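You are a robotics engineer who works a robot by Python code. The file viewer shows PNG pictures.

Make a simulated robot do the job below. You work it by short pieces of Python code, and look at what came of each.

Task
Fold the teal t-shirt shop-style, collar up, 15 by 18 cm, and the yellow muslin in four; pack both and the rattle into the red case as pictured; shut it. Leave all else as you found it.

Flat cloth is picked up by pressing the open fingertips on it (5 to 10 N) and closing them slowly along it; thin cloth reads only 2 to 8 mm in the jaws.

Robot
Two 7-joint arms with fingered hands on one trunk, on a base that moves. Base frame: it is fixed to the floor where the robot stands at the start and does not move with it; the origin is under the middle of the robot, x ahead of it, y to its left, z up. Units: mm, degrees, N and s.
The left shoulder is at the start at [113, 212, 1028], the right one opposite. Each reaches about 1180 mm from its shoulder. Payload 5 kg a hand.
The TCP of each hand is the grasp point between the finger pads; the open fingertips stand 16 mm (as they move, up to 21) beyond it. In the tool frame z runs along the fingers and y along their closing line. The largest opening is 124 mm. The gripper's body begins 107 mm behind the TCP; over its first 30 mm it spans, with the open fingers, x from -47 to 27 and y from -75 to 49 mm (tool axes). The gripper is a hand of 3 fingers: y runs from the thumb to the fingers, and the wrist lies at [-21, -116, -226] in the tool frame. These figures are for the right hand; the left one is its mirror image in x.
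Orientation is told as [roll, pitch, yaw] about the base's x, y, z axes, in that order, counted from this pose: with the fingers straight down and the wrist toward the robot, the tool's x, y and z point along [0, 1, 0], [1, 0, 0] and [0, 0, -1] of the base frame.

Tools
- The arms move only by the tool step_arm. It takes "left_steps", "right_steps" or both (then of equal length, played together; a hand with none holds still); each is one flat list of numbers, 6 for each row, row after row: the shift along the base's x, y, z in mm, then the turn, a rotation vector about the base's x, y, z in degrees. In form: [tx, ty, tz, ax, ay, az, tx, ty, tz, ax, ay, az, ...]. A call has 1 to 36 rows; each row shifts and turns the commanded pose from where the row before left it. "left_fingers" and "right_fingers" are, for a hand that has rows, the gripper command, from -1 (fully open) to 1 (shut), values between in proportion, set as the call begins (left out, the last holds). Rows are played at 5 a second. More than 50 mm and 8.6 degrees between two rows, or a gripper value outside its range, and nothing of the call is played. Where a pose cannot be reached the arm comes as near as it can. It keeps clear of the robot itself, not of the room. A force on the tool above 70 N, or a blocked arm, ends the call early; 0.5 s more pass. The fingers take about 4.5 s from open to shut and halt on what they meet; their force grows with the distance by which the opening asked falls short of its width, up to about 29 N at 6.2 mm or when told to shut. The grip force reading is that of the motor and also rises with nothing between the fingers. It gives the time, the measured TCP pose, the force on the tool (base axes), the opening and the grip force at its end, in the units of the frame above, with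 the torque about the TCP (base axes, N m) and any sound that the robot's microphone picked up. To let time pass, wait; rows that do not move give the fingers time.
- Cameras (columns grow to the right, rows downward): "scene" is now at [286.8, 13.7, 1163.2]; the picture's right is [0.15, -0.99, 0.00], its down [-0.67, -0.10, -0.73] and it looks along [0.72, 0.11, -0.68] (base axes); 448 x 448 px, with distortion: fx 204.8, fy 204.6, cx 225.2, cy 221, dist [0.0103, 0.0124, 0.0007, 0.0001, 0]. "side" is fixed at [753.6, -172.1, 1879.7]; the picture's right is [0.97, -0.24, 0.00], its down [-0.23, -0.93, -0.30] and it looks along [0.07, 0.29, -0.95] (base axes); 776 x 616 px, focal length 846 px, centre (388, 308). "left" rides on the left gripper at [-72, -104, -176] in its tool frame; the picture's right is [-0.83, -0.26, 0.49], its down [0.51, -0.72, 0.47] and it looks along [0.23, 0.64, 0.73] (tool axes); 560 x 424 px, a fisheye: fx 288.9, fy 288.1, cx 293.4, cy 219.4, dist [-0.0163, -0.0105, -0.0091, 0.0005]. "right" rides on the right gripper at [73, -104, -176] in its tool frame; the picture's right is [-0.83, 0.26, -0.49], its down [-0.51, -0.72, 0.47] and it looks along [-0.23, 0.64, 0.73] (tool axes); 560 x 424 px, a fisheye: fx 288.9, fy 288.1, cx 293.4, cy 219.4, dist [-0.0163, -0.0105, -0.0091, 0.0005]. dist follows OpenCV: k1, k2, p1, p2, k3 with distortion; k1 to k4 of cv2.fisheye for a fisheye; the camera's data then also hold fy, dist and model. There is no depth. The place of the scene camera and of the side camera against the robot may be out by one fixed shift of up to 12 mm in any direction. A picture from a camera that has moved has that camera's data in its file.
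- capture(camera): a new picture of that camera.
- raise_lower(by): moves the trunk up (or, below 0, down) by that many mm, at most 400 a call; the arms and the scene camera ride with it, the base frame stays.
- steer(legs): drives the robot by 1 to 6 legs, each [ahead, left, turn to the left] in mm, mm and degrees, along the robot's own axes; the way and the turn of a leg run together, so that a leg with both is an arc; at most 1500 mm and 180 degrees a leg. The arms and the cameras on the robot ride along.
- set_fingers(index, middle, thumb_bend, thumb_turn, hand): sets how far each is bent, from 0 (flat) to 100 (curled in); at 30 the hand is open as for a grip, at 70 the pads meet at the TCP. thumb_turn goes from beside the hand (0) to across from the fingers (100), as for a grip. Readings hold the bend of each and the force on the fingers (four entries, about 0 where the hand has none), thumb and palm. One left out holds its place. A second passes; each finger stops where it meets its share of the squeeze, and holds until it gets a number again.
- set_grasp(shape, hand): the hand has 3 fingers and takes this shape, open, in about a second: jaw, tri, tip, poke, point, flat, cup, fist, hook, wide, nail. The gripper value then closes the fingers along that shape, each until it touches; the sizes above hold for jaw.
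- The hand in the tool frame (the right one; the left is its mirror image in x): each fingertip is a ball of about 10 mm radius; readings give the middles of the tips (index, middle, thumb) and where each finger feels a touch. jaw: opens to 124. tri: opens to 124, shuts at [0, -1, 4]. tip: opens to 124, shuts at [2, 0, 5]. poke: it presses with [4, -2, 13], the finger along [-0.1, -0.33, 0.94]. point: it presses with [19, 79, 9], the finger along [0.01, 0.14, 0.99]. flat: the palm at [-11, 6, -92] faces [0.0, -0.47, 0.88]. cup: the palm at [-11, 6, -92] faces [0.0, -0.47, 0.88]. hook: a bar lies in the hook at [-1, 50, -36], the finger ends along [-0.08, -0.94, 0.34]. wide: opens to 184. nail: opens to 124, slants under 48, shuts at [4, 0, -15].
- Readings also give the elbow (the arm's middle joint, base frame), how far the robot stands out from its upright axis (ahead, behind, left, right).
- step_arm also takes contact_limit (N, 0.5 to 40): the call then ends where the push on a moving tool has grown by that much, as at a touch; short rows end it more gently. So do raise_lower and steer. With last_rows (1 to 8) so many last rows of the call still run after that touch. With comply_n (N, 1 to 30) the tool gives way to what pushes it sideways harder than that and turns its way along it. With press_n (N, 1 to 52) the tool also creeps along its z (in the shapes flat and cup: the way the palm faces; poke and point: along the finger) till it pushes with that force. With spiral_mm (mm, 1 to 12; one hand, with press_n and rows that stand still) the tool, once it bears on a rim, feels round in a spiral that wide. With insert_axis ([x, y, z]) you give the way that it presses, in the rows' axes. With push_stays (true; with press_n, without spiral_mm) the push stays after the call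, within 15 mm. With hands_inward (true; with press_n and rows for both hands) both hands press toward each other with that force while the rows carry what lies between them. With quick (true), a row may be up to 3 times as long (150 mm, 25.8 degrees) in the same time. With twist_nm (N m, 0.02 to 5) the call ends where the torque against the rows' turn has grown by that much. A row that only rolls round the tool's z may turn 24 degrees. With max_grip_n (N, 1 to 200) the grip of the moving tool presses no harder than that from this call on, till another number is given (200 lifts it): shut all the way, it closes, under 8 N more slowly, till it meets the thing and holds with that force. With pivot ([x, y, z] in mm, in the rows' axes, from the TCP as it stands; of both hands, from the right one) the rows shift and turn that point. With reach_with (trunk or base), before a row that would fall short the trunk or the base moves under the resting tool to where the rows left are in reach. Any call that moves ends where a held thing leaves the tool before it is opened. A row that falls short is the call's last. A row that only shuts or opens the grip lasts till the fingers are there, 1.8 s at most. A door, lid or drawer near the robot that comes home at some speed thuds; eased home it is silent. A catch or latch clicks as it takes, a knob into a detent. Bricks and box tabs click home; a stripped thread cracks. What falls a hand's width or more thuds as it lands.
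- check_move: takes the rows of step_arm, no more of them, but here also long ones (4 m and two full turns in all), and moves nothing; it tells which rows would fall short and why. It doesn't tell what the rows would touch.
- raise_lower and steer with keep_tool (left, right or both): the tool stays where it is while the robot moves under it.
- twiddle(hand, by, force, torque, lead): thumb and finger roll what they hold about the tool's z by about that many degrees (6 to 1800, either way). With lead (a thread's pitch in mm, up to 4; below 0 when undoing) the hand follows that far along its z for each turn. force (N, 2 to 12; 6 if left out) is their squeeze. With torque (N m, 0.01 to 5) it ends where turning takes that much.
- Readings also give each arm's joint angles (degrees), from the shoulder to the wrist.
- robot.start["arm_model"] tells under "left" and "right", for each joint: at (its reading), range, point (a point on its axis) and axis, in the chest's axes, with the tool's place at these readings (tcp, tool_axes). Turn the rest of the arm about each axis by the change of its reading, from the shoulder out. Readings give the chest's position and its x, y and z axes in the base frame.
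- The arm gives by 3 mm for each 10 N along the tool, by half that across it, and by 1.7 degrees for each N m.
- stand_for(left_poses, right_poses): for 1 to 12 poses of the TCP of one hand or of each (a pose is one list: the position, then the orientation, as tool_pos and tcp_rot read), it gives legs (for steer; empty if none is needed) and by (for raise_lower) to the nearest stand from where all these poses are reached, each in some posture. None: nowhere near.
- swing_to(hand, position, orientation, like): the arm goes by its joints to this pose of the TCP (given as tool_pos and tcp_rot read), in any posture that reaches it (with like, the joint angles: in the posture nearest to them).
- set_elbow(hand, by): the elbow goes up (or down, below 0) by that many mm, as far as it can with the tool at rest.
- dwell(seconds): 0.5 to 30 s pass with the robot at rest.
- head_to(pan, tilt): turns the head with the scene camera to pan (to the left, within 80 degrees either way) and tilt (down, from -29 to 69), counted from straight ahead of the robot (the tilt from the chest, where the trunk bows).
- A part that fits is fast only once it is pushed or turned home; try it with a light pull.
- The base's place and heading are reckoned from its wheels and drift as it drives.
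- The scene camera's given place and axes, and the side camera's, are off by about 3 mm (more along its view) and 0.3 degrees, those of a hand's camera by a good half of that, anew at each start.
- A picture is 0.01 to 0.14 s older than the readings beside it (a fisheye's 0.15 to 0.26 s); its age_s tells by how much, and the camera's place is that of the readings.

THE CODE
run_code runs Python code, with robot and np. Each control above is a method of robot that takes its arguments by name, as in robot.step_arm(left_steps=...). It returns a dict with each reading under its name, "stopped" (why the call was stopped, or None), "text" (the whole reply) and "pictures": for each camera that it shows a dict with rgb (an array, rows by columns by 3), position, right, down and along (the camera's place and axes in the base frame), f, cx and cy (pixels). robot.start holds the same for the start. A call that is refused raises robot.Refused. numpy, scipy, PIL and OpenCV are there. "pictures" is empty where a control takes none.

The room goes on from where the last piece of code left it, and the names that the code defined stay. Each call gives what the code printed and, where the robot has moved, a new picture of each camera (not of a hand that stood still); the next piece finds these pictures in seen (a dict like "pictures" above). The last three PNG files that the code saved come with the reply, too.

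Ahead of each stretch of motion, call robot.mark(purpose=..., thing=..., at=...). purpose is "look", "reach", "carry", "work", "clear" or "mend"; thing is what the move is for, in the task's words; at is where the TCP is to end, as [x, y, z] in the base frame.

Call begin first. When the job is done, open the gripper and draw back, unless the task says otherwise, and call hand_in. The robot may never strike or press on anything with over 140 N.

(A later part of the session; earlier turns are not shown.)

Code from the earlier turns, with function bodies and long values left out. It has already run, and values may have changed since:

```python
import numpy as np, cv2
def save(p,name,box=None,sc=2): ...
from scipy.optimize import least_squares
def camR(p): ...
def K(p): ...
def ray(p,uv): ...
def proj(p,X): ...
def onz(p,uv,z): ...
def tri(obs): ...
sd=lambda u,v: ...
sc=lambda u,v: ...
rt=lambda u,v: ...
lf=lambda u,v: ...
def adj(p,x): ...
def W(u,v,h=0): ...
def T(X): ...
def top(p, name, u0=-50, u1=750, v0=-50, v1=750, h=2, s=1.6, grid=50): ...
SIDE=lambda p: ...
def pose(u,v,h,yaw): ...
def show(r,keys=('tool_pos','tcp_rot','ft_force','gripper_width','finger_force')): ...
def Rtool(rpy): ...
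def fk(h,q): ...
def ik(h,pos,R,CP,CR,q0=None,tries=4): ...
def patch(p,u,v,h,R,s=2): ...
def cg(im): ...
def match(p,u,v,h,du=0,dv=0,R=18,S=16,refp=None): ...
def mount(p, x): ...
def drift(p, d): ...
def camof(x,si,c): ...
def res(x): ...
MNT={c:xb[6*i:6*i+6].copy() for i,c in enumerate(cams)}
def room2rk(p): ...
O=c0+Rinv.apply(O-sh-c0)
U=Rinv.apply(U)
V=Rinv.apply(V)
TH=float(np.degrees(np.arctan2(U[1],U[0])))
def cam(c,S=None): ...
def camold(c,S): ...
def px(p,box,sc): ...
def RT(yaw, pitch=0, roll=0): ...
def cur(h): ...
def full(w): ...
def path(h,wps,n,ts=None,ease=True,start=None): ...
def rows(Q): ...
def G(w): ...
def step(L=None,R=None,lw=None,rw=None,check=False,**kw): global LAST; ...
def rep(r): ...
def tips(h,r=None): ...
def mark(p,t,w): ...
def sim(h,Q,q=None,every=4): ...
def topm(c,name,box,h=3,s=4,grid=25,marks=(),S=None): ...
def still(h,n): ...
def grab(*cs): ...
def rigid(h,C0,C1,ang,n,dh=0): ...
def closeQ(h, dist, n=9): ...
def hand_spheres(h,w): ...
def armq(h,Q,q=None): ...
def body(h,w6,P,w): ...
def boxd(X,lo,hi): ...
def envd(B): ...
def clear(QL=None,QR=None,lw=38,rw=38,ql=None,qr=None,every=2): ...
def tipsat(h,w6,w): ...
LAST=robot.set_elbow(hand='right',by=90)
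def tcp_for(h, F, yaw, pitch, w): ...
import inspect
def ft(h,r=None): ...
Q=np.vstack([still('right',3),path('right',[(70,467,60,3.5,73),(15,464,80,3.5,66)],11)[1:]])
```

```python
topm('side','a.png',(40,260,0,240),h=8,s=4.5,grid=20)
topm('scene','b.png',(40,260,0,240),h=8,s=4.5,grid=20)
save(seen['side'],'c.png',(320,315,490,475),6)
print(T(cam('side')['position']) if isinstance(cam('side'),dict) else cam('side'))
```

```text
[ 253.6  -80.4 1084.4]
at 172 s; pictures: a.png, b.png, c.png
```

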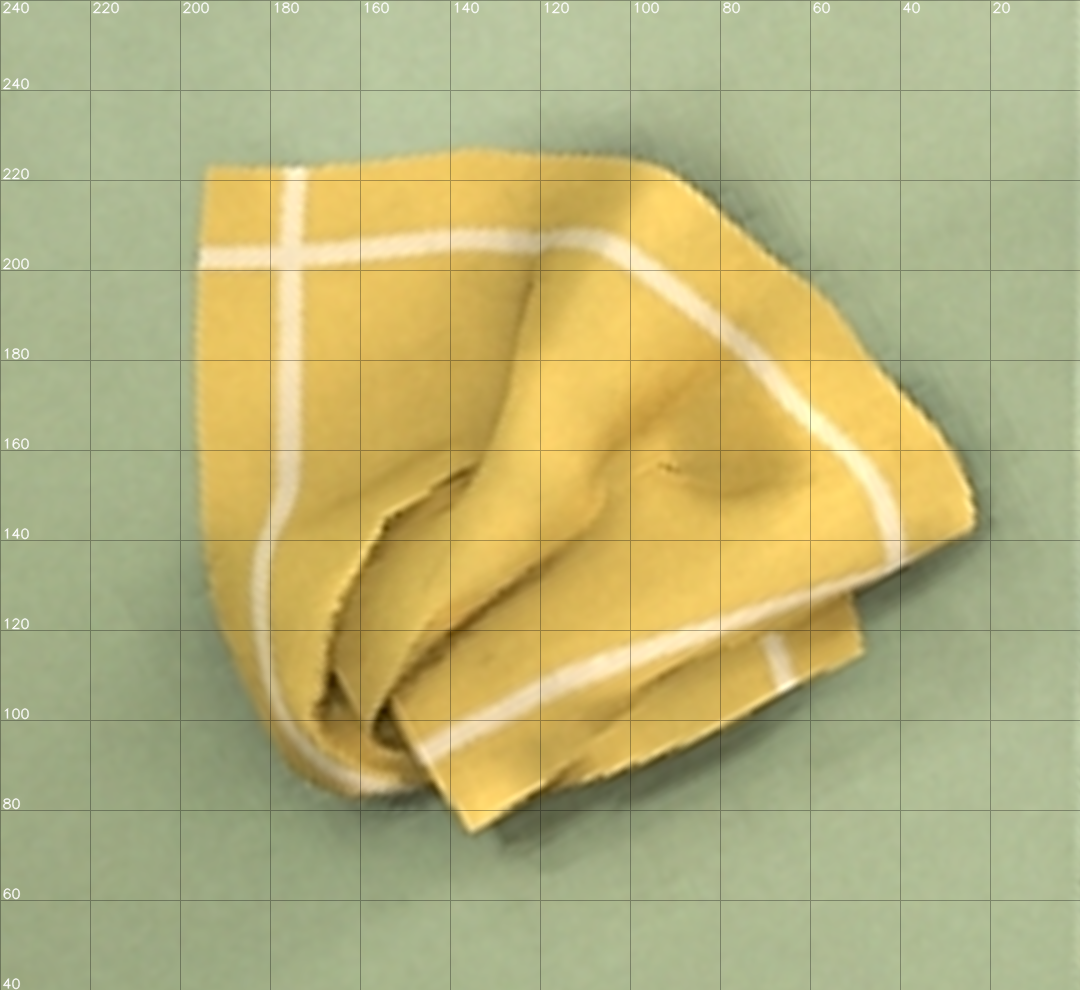

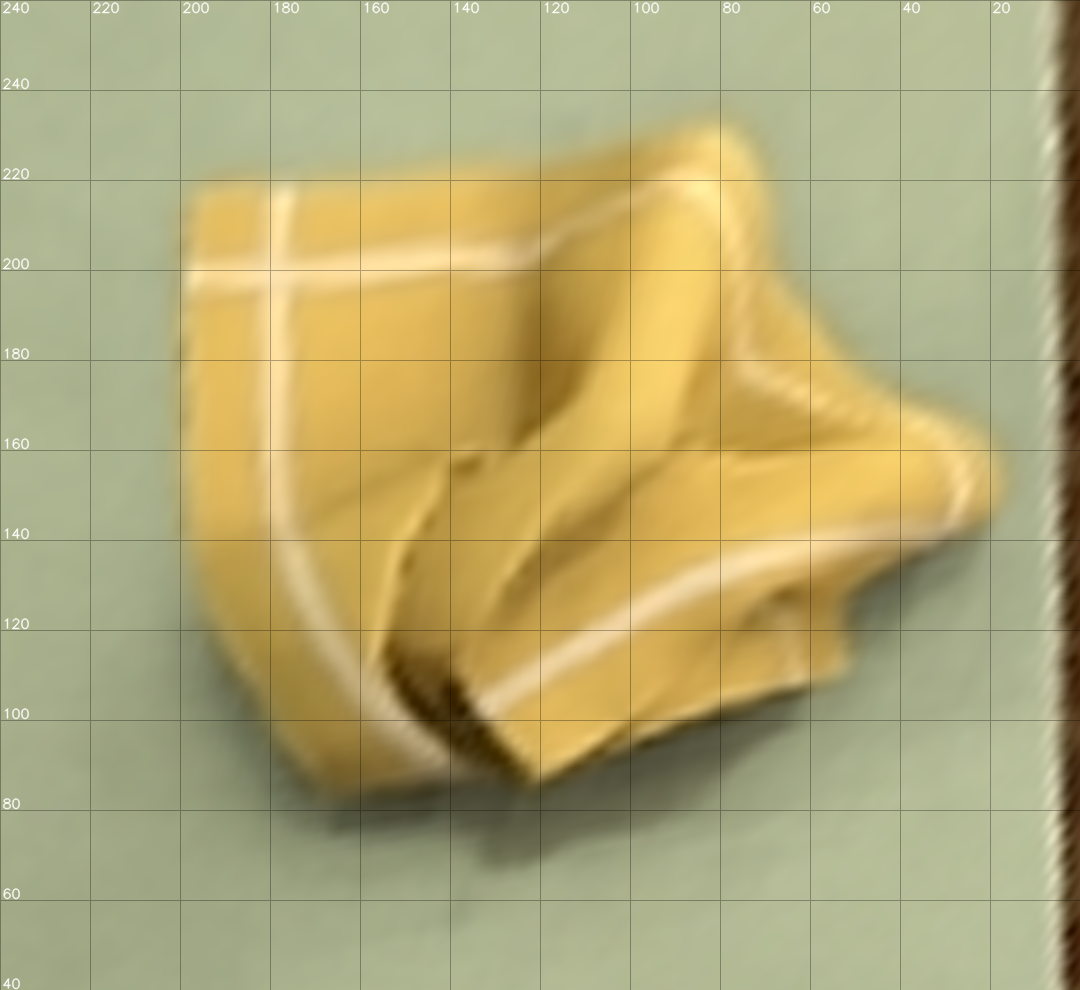

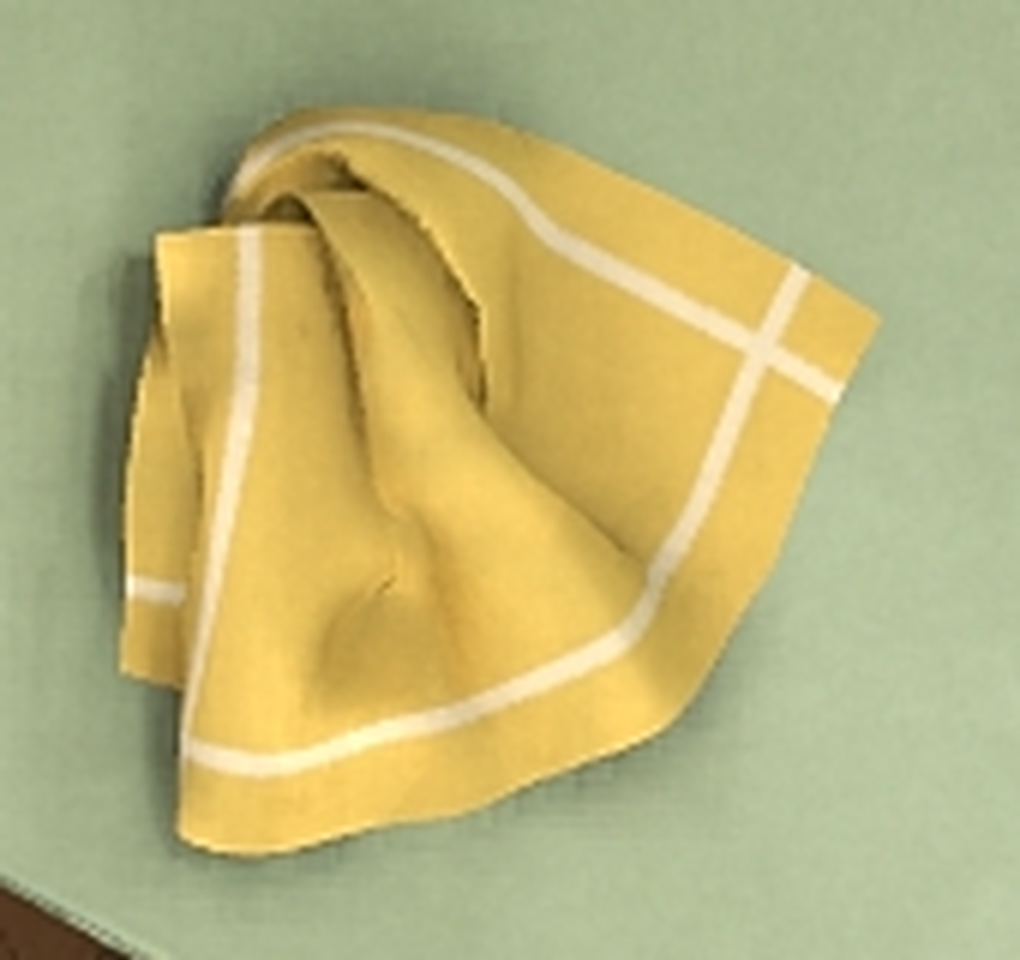

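```python
Cs=T(cam('side')['position']); Cc=T(cam('scene')['position']); print(Cs,Cc)
def tri2(a,b,h=8,C1=None,C2=None):
    C1=Cs if C1 is None else C1; C2=Cc if C2 is None else C2
    A=np.zeros((3,3));B=np.zeros(3);L=[]
    for C,p in((C1,a),(C2,b)):
        d=np.r_[p,h]-C; d/=np.linalg.norm(d); M=np.eye(3)-np.outer(d,d); A+=M; B+=M@C; L.append((M,C))
    X=np.linalg.solve(A,B); return X.round(1),[round(float(np.linalg.norm(M@(X-C))),1) for M,C in L]
for n,a,b in [('A cross',(203,175),(199,178)),('A',(223,194),(218,199)),('B cross',(134,40),(142,29)),('B stripe top',(148,45),(154,26)),('B edge top',(150,24),(157,17)),('mid ridge',(206,107),(219,87)),('valley',(183,77),(180,74)),('BC fold',(75,135),(86,121)),('BC stripe',(92,146),(102,135)),('D',(114,49),(112,51)),('D stripe',(107,66),(108,63))]:
    print(n,tri2(a,b))
```

```text
[ 253.6  -80.4 1084.4] [-150.4  414.6  609.3]
A cross (array([202.5, 176.1,   2.5]), [0.4, 0.4])
A (array([222.8, 196.1,   0. ]), [0.1, 0.1])
B cross (array([135.3,  38.2,  22.1]), [0.3, 0.3])
B stripe top (array([147.1,  40.6,  27.1]), [3.5, 3.5])
B edge top (array([151.4,  23.4,  18.1]), [0.5, 0.5])
mid ridge (array([205.6, 101.4,  32.2]), [2.0, 2.0])
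valley (array([181.4,  75.5,   8.4]), [2.1, 2.1])
BC fold (array([ 78.2, 130.9,  28.1]), [0.1, 0.1])
BC stripe (array([ 94.7, 142.6,  24.8]), [0.3, 0.3])
D (array([113.5,  49.3,   4.9]), [0.2, 0.2])
D stripe (array([107. ,  65.2,  11.2]), [0.5, 0.5])
at 172 s; pictures: none, as the robot has not moved
```

```python
PL=tcp_for('left',(212,175.5,20),-4,0.7,35); print(np.round(PL,1),tipsat('left',full(PL),35).round(1))
PR=(147,44,24,22,0); print(tipsat('right',full(PR),42).round(1))
QL=path('left',[(235,600,150,-70,0),(215,380,140,-30,0),(190,205,95,-8,0.7),(PL[0],PL[1]+2,58,-4,0.7)],30)
QR=path('right',[(55,430,135,6,48),(125,250,130,14,14),(145,70,100,21,1),(147,46,66,22,0)],30)
step(QL,QR,check=True); ql,qr=clear(QL,QR,40,42); print(ql.round(),qr.round())
QL2=path('left',[PL[:2]+(24,)+PL[3:]],4,start=QL[-1]); QR2=path('right',[PR],4,start=QR[-1]); ql2,qr2=clear(QL2,QR2,35,42,ql,qr)
QL3=path('left',[(PL[0]-17,PL[1],24)+PL[3:]],4,start=QL2[-1]); QR3=np.array([QR2[-1]]*5); clear(QL3,QR3,0,0,ql2,qr2)
for h,Q in(('left',QL),('right',QR)): print(h,armq(h,Q[::3])[-1][1].round())
```

```text
[184.3 173.9  23.7  -4.    0.7] [[211.1 163.   20. ]
 [212.9 188.   20. ]
 [156.9 175.8  20.3]]
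[[172.4  64.   20. ]
 [181.7  40.8  20. ]
 [118.3  32.4  21. ]]
left_steps 30 24.5 4.2
right_steps 30 23.6 3.8
right hand would fall short: row 7, 8, 9, 10, 11, 12, 13, 14, 15, 16, 17, 18, 19, 20, 21, 22, 23, 24, 25, 26 (row 7: joint 4 at its end (1 is at the shoulder); short by 6.0 mm and 2.0 degrees; another posture of the arm reaches the last pose; with reach_with the robot looks for a place from which the rows are in reach)
{'hands': (8, (17, 17), 30), 'Ltable': (31, 24, 30), 'Rik': (-68, 0, 14)}
[  66.    3.  -69.  112.    5. -107.   67.] [ 59.  90. -59. 133.  48. -39.  39.]
{'hands': (8, (17, 17), 0), 'Ltable': (22, 24, 4)}
{'hands': (-5, (17, 17), 4), 'Ltable': (17, 24, 4)}
left [[-304.  524.  460.]
 [-305.  608.  460.]
 [-209.  619.  354.]
 [  25.  613.  113.]
 [  57.  476.  152.]
 [  67.  206.  282.]
 [ 101.  203.  239.]]
right [[-301.  268.  460.]
 [-300.  184.  460.]
 [-298.   41.  461.]
 [-262. -294.  446.]
 [-148. -223.  389.]
 [  48.  -17.  292.]
 [  78.   -5.  248.]]
at 172 s; pictures: scene, side
```

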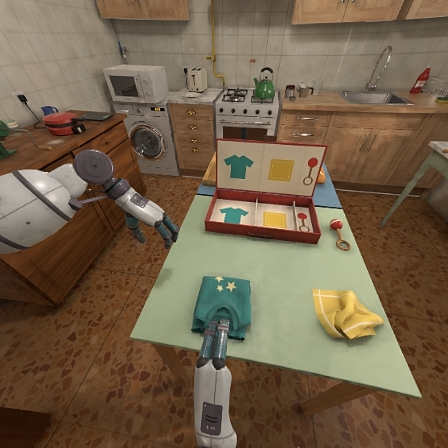

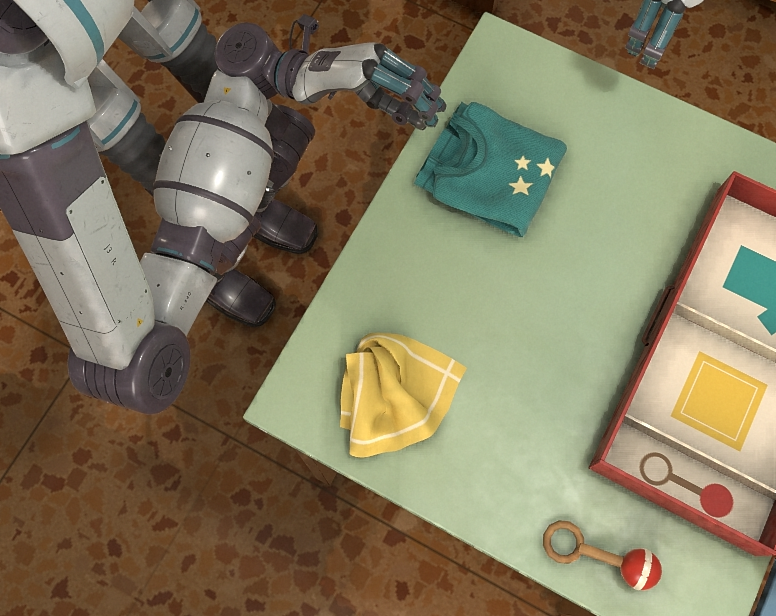

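```python
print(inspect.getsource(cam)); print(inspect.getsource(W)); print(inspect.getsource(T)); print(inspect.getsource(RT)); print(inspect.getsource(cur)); print(O,TH,U,V)
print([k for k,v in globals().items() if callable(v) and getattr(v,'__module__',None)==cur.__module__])
import copy
def simshift(du,dv,dh=0):
    L=dict(LAST); d=W(du,dv,dh)-W(0,0,0)
    for k in('chest position','left_tool_pos','right_tool_pos'): L[k]=list(np.array(LAST[k])+d)
    return L
L0=LAST
for du,dv in((-50,-170),(-80,-200)):
    LAST=simshift(du,dv); print('shift',du,dv,cur('left'),cur('right'))
    PL=tcp_for('left',(212.5,171,20),-12,0.7,35); PR=(147,44,24,28,0)
    QL=path('left',[(200,380,135,-50,0),(190,215,100,-18,0.7),(PL[0],PL[1]+2,58,-12,0.7)],24)
    QR=path('right',[(20,230,130,8,48),(115,100,120,20,14),(147,46,66,28,0)],24)
    ql,qr=clear(QL,QR,40,42); print(ql.round(),qr.round())
    QL2=path('left',[PL[:2]+(24,)+PL[3:]],4,start=QL[-1]); QR2=path('right',[PR],4,start=QR[-1]); ql2,qr2=clear(QL2,QR2,35,42,ql,qr)
    QL3=path('left',[(PL[0]-17,PL[1]+3.5,24)+PL[3:]],4,start=QL2[-1]); QR3=np.array([QR2[-1]]*5); print(clear(QL3,QR3,0,0,ql2,qr2))
    for h,Q in(('left',QL),('right',QR)): print(h,armq(h,Q[::3])[-1][1][3:].round().tolist())
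    LAST=L0
```

```text
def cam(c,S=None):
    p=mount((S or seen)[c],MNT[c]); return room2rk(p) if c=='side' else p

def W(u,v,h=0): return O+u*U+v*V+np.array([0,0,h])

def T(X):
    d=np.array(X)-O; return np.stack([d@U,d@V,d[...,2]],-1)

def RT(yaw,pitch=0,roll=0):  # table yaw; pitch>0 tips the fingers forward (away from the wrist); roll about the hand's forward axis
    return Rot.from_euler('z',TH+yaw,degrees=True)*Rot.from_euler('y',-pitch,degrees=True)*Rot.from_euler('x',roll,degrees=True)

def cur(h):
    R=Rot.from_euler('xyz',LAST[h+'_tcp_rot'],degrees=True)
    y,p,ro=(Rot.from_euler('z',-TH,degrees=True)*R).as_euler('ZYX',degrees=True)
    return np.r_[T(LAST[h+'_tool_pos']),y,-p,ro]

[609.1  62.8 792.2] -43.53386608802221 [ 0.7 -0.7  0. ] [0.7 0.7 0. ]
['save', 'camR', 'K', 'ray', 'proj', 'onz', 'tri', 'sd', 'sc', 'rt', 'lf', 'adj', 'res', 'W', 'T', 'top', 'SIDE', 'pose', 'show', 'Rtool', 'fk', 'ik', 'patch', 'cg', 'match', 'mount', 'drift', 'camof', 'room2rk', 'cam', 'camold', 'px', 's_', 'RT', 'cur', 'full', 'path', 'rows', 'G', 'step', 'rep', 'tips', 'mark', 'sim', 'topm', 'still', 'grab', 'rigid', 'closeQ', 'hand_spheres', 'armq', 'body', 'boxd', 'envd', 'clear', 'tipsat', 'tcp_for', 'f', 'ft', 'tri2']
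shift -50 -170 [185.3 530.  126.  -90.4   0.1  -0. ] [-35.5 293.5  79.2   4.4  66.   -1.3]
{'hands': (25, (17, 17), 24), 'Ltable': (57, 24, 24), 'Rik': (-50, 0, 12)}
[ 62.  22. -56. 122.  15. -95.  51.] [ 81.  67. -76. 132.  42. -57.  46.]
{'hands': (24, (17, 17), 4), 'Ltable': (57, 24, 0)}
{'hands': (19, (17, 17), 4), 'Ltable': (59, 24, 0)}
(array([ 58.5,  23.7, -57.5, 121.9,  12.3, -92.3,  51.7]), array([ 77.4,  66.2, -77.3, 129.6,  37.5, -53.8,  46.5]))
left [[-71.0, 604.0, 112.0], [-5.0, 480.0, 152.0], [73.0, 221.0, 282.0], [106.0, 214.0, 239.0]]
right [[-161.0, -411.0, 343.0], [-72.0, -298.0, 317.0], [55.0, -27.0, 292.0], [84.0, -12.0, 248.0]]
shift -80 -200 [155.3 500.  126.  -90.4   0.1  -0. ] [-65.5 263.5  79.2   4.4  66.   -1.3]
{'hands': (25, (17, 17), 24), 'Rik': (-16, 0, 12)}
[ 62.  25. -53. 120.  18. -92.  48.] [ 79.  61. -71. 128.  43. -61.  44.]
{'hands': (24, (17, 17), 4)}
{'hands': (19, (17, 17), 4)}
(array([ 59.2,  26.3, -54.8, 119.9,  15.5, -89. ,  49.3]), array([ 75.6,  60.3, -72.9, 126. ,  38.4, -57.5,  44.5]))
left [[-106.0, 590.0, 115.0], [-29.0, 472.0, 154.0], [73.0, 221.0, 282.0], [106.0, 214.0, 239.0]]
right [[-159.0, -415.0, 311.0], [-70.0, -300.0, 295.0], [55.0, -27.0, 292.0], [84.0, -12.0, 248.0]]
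at 172 s; pictures: none, as the robot has not moved
```

```python
top(cam('left'),'a.png',-1600,400,-1400,1000,h=-792,s=.45,grid=200)
save(seen['left'],'b.png',None,2)
def totab(p):
    Rm=np.array([U,V,[0,0,1]]); q=dict(p); q['position']=T(p['position'])
    for k in('right','down','along'): q[k]=Rm@np.array(p[k])
    return q
def fromtab(p,rgb=None):
    Rm=np.array([U,V,[0,0,1]]).T; q=dict(p); q['position']=W(*p['position'])
    for k in('right','down','along'): q[k]=Rm@np.array(p[k])
    if rgb is not None: q['rgb']=rgb
    return q
SIDET=totab(cam('side')); REFT=totab(cam('scene'))
def cam(c,S=None):
    p=(S or seen)[c]
    return fromtab(SIDET,p['rgb']) if c=='side' else mount(p,MNT[c])
print(T(cam('side')['position']))
```

```text
[ 253.6  -80.4 1084.4]
at 172 s; pictures: a.png, b.png
```

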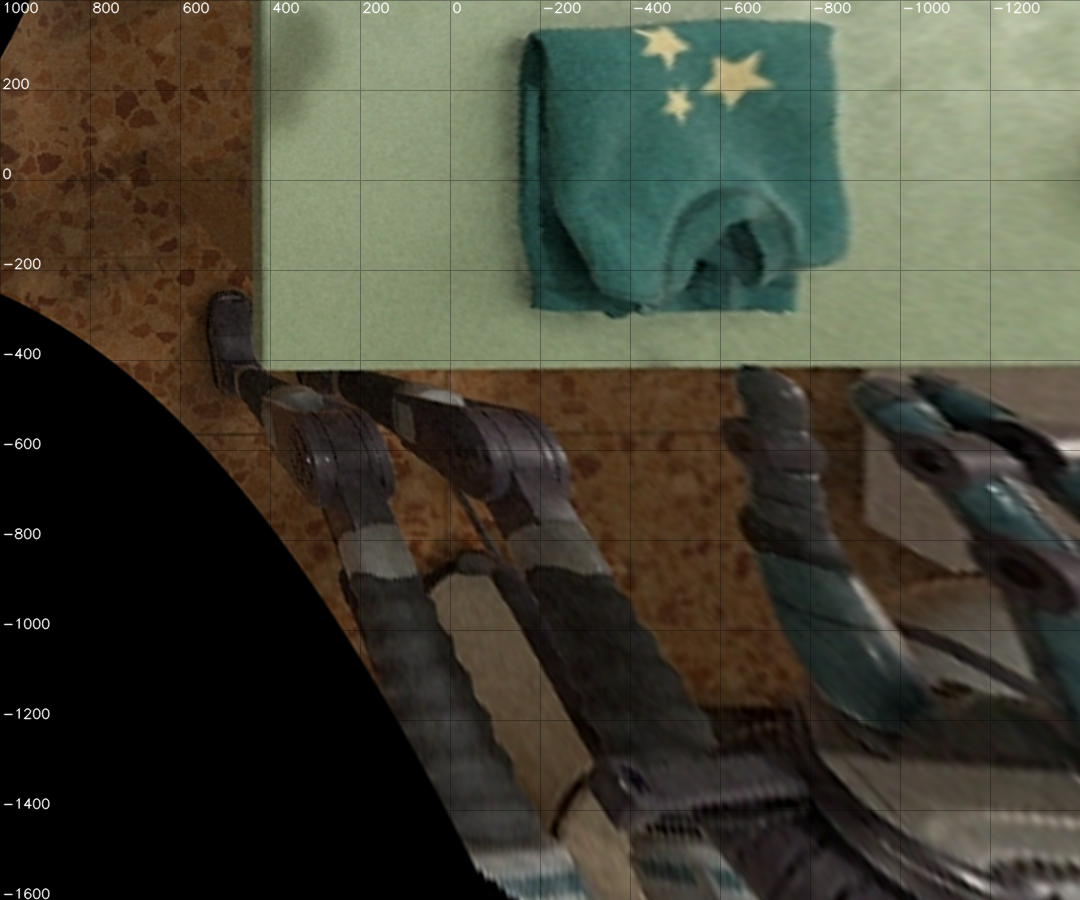

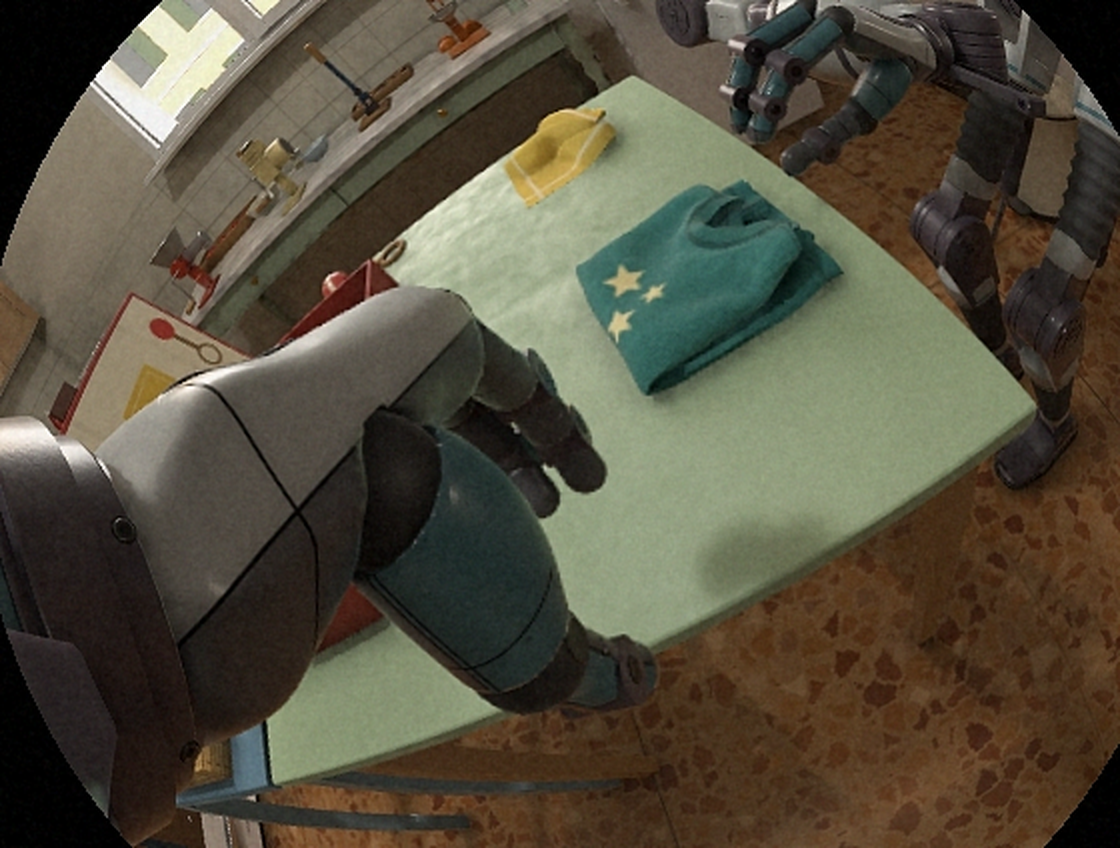

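```python
mark('reach','yellow muslin',(-70,273,79))
LAST=robot.steer(legs=[[-85,-190,0]]); rep(LAST); print(LAST['robot x, y, heading'])
grab('right','left','side','scene')
FE=[(500,492,5),(560,540,5),(565,445,5),(470,265,5),(470,360,5),(580,265,5),(580,360,5),(417,592,58),(417,156,58),(517,69,24),(425,56,7),(222,196,2),(172,458,30),(573,192,5),(0,700,0),(0,0,0)]
def register(FE=FE,apply=True):
    global O,U,V,TH
    refp=fromtab(REFT); p=cam('scene'); A=[];B=[]
    for u,v,h in FE:
        m,uu,vv=match(p,u,v,h,R=22,S=20,refp=refp)
        if m>.8: A.append((u,v));B.append((uu,vv))
        print((u,v,h),round(m,2),round(uu-u,1),round(vv-v,1))
    A=np.array(A,float);B=np.array(B); c=A.mean(0)
    def f(x):
        a=np.radians(x[2]); Rm=np.array([[np.cos(a),-np.sin(a)],[np.sin(a),np.cos(a)]]); return ((A-c)@Rm.T+c+x[:2]-B).ravel()
    s=least_squares(f,[0,0,0],loss='soft_l1'); x=s.x; print('drift',x.round(2).tolist(),'rms',np.sqrt((s.fun**2).mean()).round(2))
    if apply:
        a=np.radians(x[2]); Rm=np.array([[np.cos(a),-np.sin(a)],[np.sin(a),np.cos(a)]]); o=Rm@(-c)+c+x[:2]
        O=W(o[0],o[1],0); TH=TH+x[2]; t=np.radians(TH); U=np.array([np.cos(t),np.sin(t),0]); V=np.array([-np.sin(t),np.cos(t),0])
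register(apply=False)
```

```text
t 175.2 stopped None {}
  left [152.  510.8 126.1 -90.4  -0.3  -0.1] F [-0.1, -0.2, 0.1] w 66.6 gf 0.0 ff [0.1, 0.1, 0.0, 0.1, 0.0, 0.1]
  right [-68.2 273.5  79.3   4.3  66.1  -1.1] F [-0.8, 0.2, -0.4] w 27.0 gf 0.0 ff [0.0, 0.1, 0.0, 0.0, 0.0, 0.0]
[422.5, 523.7, -42.8]
(500, 492, 5) 0.99 11.5 1.0
(560, 540, 5) 0.99 2.0 1.0
(565, 445, 5) 1.0 1.5 2.0
(470, 265, 5) 0.98 9.0 -0.5
(470, 360, 5) 0.97 9.5 4.5
(580, 265, 5) 0.99 1.5 2.0
(580, 360, 5) 0.99 1.5 0.5
(417, 592, 58) 0.91 2.0 -1.0
(417, 156, 58) 0.92 -20.0 0.5
(517, 69, 24) 0.85 4.0 0.5
(425, 56, 7) 0.85 1.0 0.5
(222, 196, 2) 0.99 1.0 1.5
(172, 458, 30) 0.98 1.0 1.0
(573, 192, 5) 0.99 1.0 1.0
(0, 700, 0) 0.87 2.5 3.0
(0, 0, 0) 0.96 0.0 1.5
drift [1.63, 1.06, -0.12] rms 4.66
at 175 s; pictures: scene, right, left, side
```

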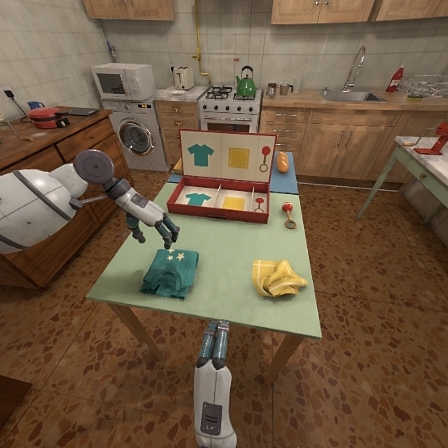

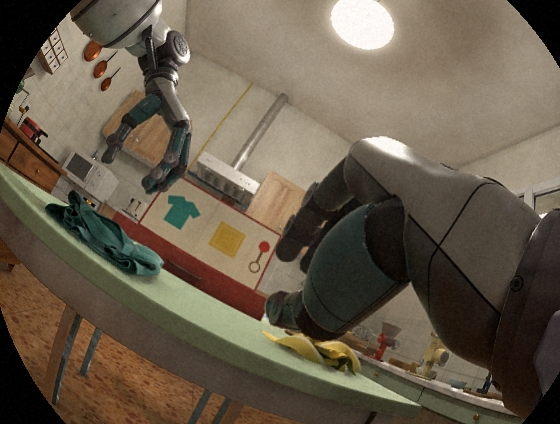

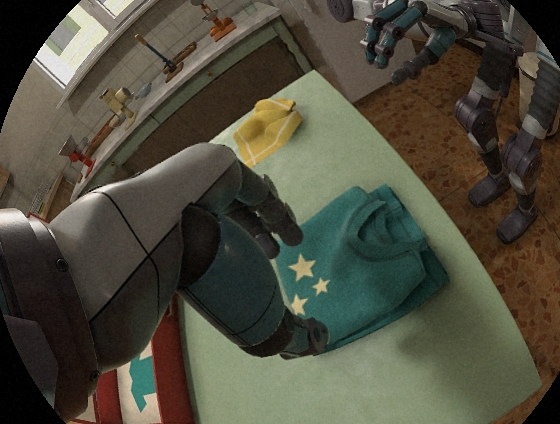

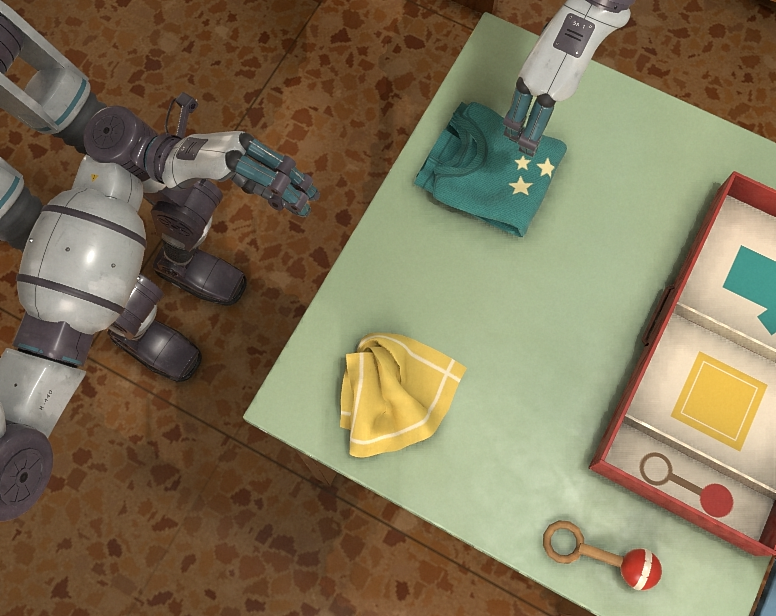

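```python
FE=[(560,540,5),(565,445,5),(580,265,5),(580,360,5),(425,56,7),(222,196,2),(172,458,30),(573,192,5),(0,0,0)]
register(FE)
PL=tcp_for('left',(212.5,171,20),-12,0.7,35); PR=(147,44,24,28,0); print(np.round(PL,1),tipsat('left',full(PL),35).round(1),tipsat('right',full(PR),42).round(1))
QL=path('left',[(195,380,135,-52,0),(192,220,105,-19,0.7),(PL[0],PL[1]+2,60,-12,0.7)],26)
QR=path('right',[(50,225,125,8,50),(150,110,115,18,18),(150,52,85,26,3),(147,46,64,28,0)],26)
step(QL,QR,check=True); ql,qr=clear(QL,QR,40,42); print(ql.round(),qr.round())
for h,Q in(('left',QL),('right',QR)): print(h,armq(h,Q[::3])[-1][1][3:].round().tolist())
```

```text
(560, 540, 5) 0.99 2.0 1.0
(565, 445, 5) 1.0 1.5 2.0
(580, 265, 5) 0.99 1.5 2.0
(580, 360, 5) 0.99 1.0 0.5
(425, 56, 7) 0.85 1.0 0.5
(222, 196, 2) 0.99 1.0 1.5
(172, 458, 30) 0.98 1.0 1.0
(573, 192, 5) 0.99 1.0 1.0
(0, 0, 0) 0.96 0.0 1.5
drift [1.12, 1.18, -0.06] rms 0.49
[184.8 173.3  23.7 -12.    0.7] [[209.9 158.8  20. ]
 [215.1 183.2  20. ]
 [158.  179.   20.3]] [[170.1  66.5  20. ]
 [181.9  44.4  20. ]
 [119.6  29.4  21. ]]
left_steps 26 18.9 4.1
right_steps 26 20.2 4.1
every row is in reach
{'hands': (25, (17, 17), 26)}
[ 63.  24. -54. 119.  18. -92.  48.] [ 83.  62. -76. 128.  43. -58.  45.]
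left [[-104.0, 601.0, 123.0], [-25.0, 486.0, 166.0], [78.0, 238.0, 302.0], [110.0, 230.0, 258.0]]
right [[-163.0, -413.0, 330.0], [-75.0, -298.0, 313.0], [47.0, -24.0, 303.0], [78.0, -9.0, 260.0]]
at 175 s; pictures: scene, side
```

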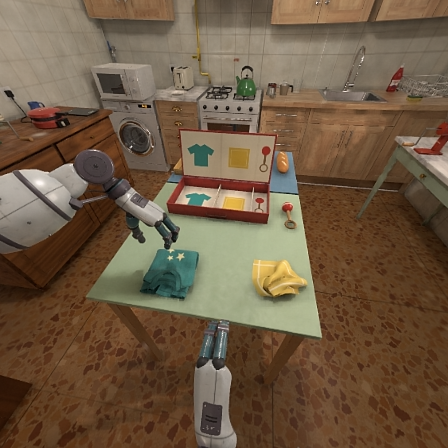

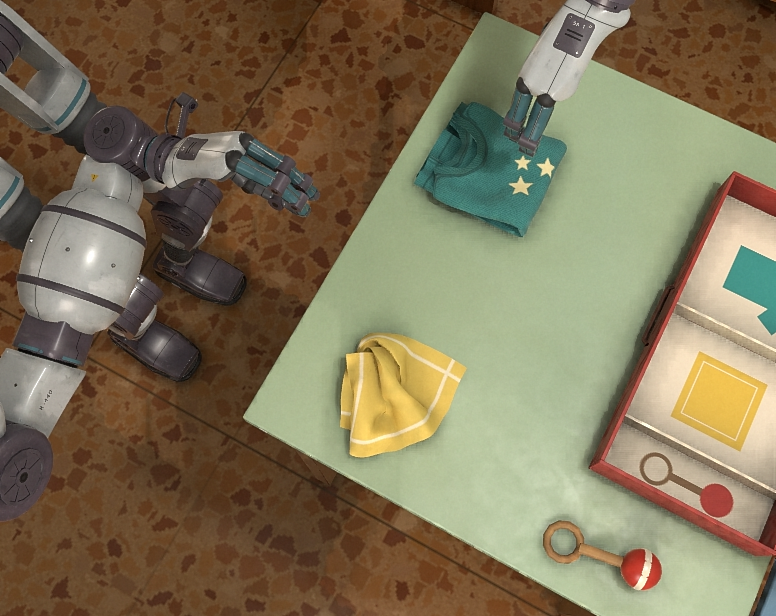

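```python
mark('reach','yellow muslin corners',(147,46,64))
r=step(QL,QR,lw=36,rw=42,max_grip_n=12)
grab('right','left','side','scene'); save(seen['right'],'a.png',(100,120,430,424),3); save(seen['left'],'b.png',(130,120,460,424),3)
topm('right','c.png',(60,240,0,200),h=8,s=5,grid=20,marks=[t[:2] for t in tipsat('right',full(PR),42)])
print(r['left_elbow'],T(r['left_elbow']),T(r['right_elbow']))
```

```text
t 180.8 stopped None {}
  left [184.4 175.4  59.2 -12.2   0.5  -0. ] F [0.0, 0.1, -0.5] w 34.9 gf 0.0 ff [0.0, 0.1, 0.0, 0.0, 0.0, 0.0]
  right [147.4  47.1  64.1  28.1   0.2   0. ] F [-0.2, 0.2, -0.4] w 41.5 gf 0.0 ff [0.0, 0.0, 0.0, 0.0, 0.1, 0.0]
[947.8, 564.1, 913.9] [-101.1  595.   121.7] [-161.  -412.1  327.8]
at 181 s; pictures: scene, right, left, side, a.png, b.png, c.png
```

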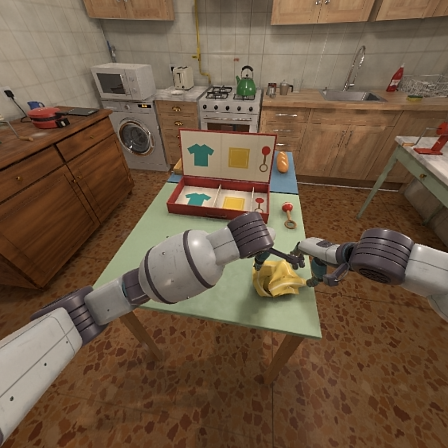

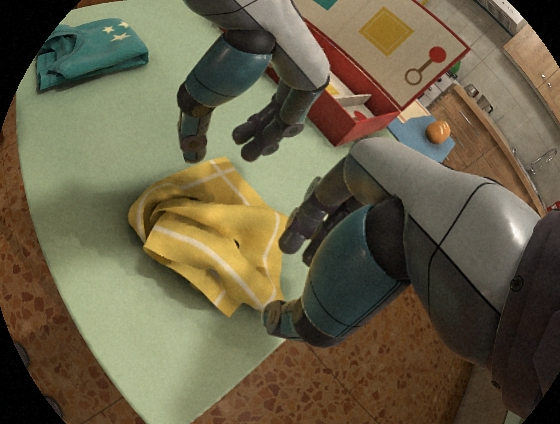

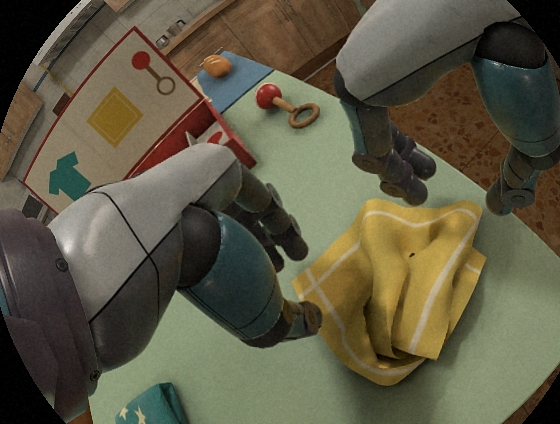

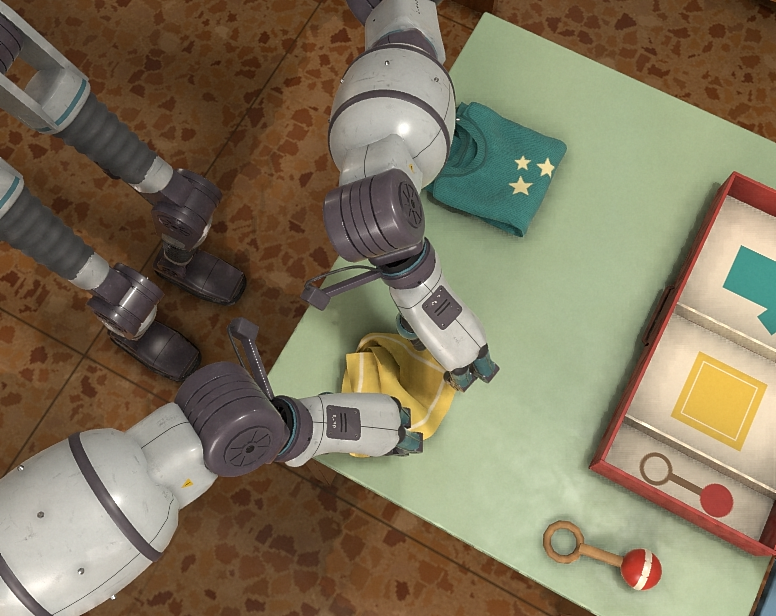

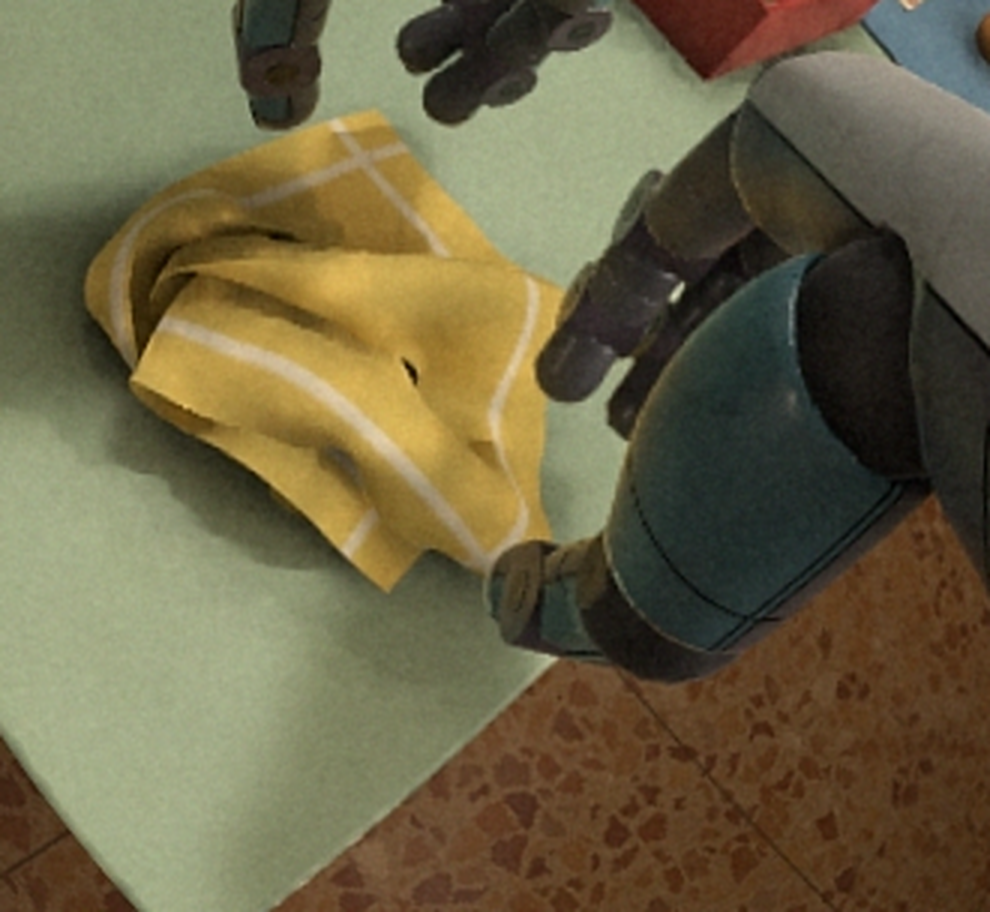

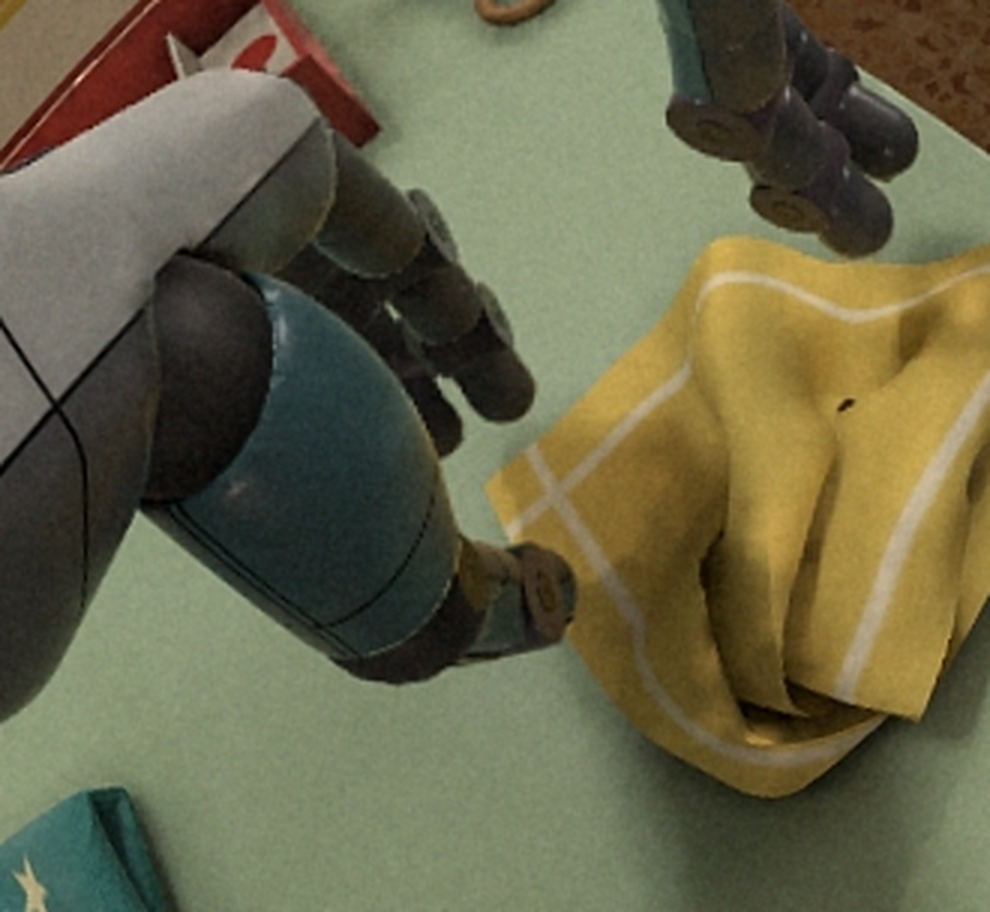

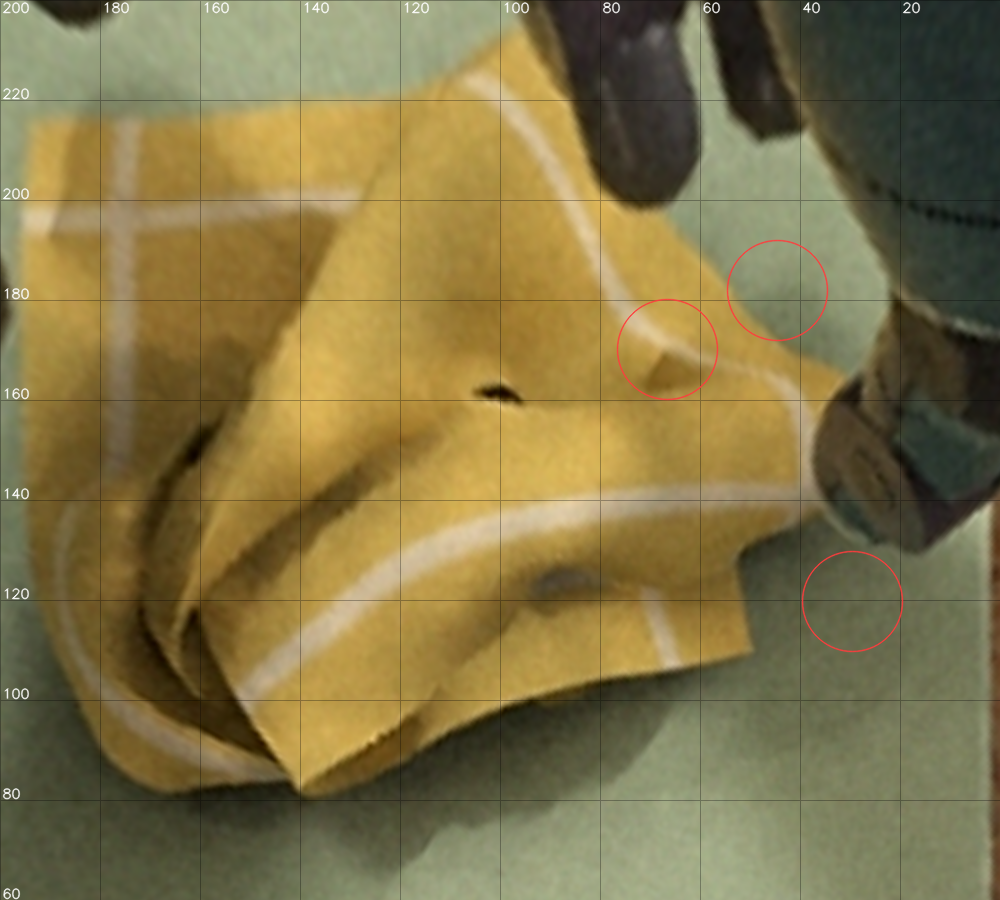

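```python
PR=(147,42,25,28,0)
mark('reach','yellow muslin corners',PR[:3])
r=step(path('left',[(PL[0],PL[1],27)+PL[3:]],5),path('right',[PR],5))
r=step(None,closeQ('right',-3,8),rw=0,max_grip_n=12)
r=step(still('left',5),None,press_n=7); print(ft('left'),tips('left').round(1))
r=step(closeQ('left',-14,9),None,lw=0,press_n=7,max_grip_n=12)
grab('right','left','side','scene'); save(seen['right'],'a.png',(100,120,430,424),3); save(seen['left'],'b.png',(230,120,560,424),3)
```

```text
t 182.2 stopped None {}
  left [185.6 173.5  27.3 -11.8   1.    0.2] F [-0.4, -0.2, -0.4] w 34.9 gf 0.0 ff [0.0, 0.0, 0.0, 0.1, 0.0, 0.0]
  right [146.8  41.5  25.   28.2  -0.4   0.2] F [-0.1, 0.0, -0.5] w 41.5 gf 0.0 ff [0.0, 0.0, 0.0, 0.1, 0.1, 0.1]
t 185.9 stopped None {}
  left [185.4 173.3  27.6 -11.8   1.    0.2] F [-0.1, -0.3, -0.3] w 34.9 gf 0.0 ff [0.0, 0.0, 0.1, 0.0, 0.1, 0.1]
  right [143.8  39.9  25.2  28.1  -0.3   0.2] F [-0.3, 0.3, -0.3] w 0.0 gf 11.9 ff [0.1, 0.1, 0.0, 0.1, 0.0, 0.1]
t 187.4 stopped None {}
  left [185.5 173.   22.9 -11.8   0.8   0.1] F [-0.7, 0.9, 6.2] w 38.1 gf 1.2 ff [0.1, 0.1, 0.0, 0.0, 3.6, 0.0]
  right [143.3  40.1  25.3  28.1  -0.3   0.2] F [-0.1, 0.0, -0.3] w 0.0 gf 12.2 ff [0.0, 0.0, 0.0, 0.0, 0.0, 0.1]
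(array([-1.1,  0.2,  6.2]), array([0. , 0. , 0.1])) [[210.  158.5  18.7]
 [215.6 181.7  18.5]
 [156.9 179.3  19.9]]
t 189.7 stopped None {}
  left [172.4 175.4  20.7 -11.8   1.2   0. ] F [0.0, 0.0, 7.4] w 9.2 gf 12.2 ff [0.1, 0.0, 0.0, 0.1, 2.6, 0.0]
  right [143.3  40.   25.5  28.1  -0.3   0.2] F [-0.2, 0.2, -0.1] w 0.0 gf 12.0 ff [0.0, 0.1, 0.0, 0.0, 0.1, 0.1]
at 190 s; pictures: scene, right, left, side, a.png, b.png
```

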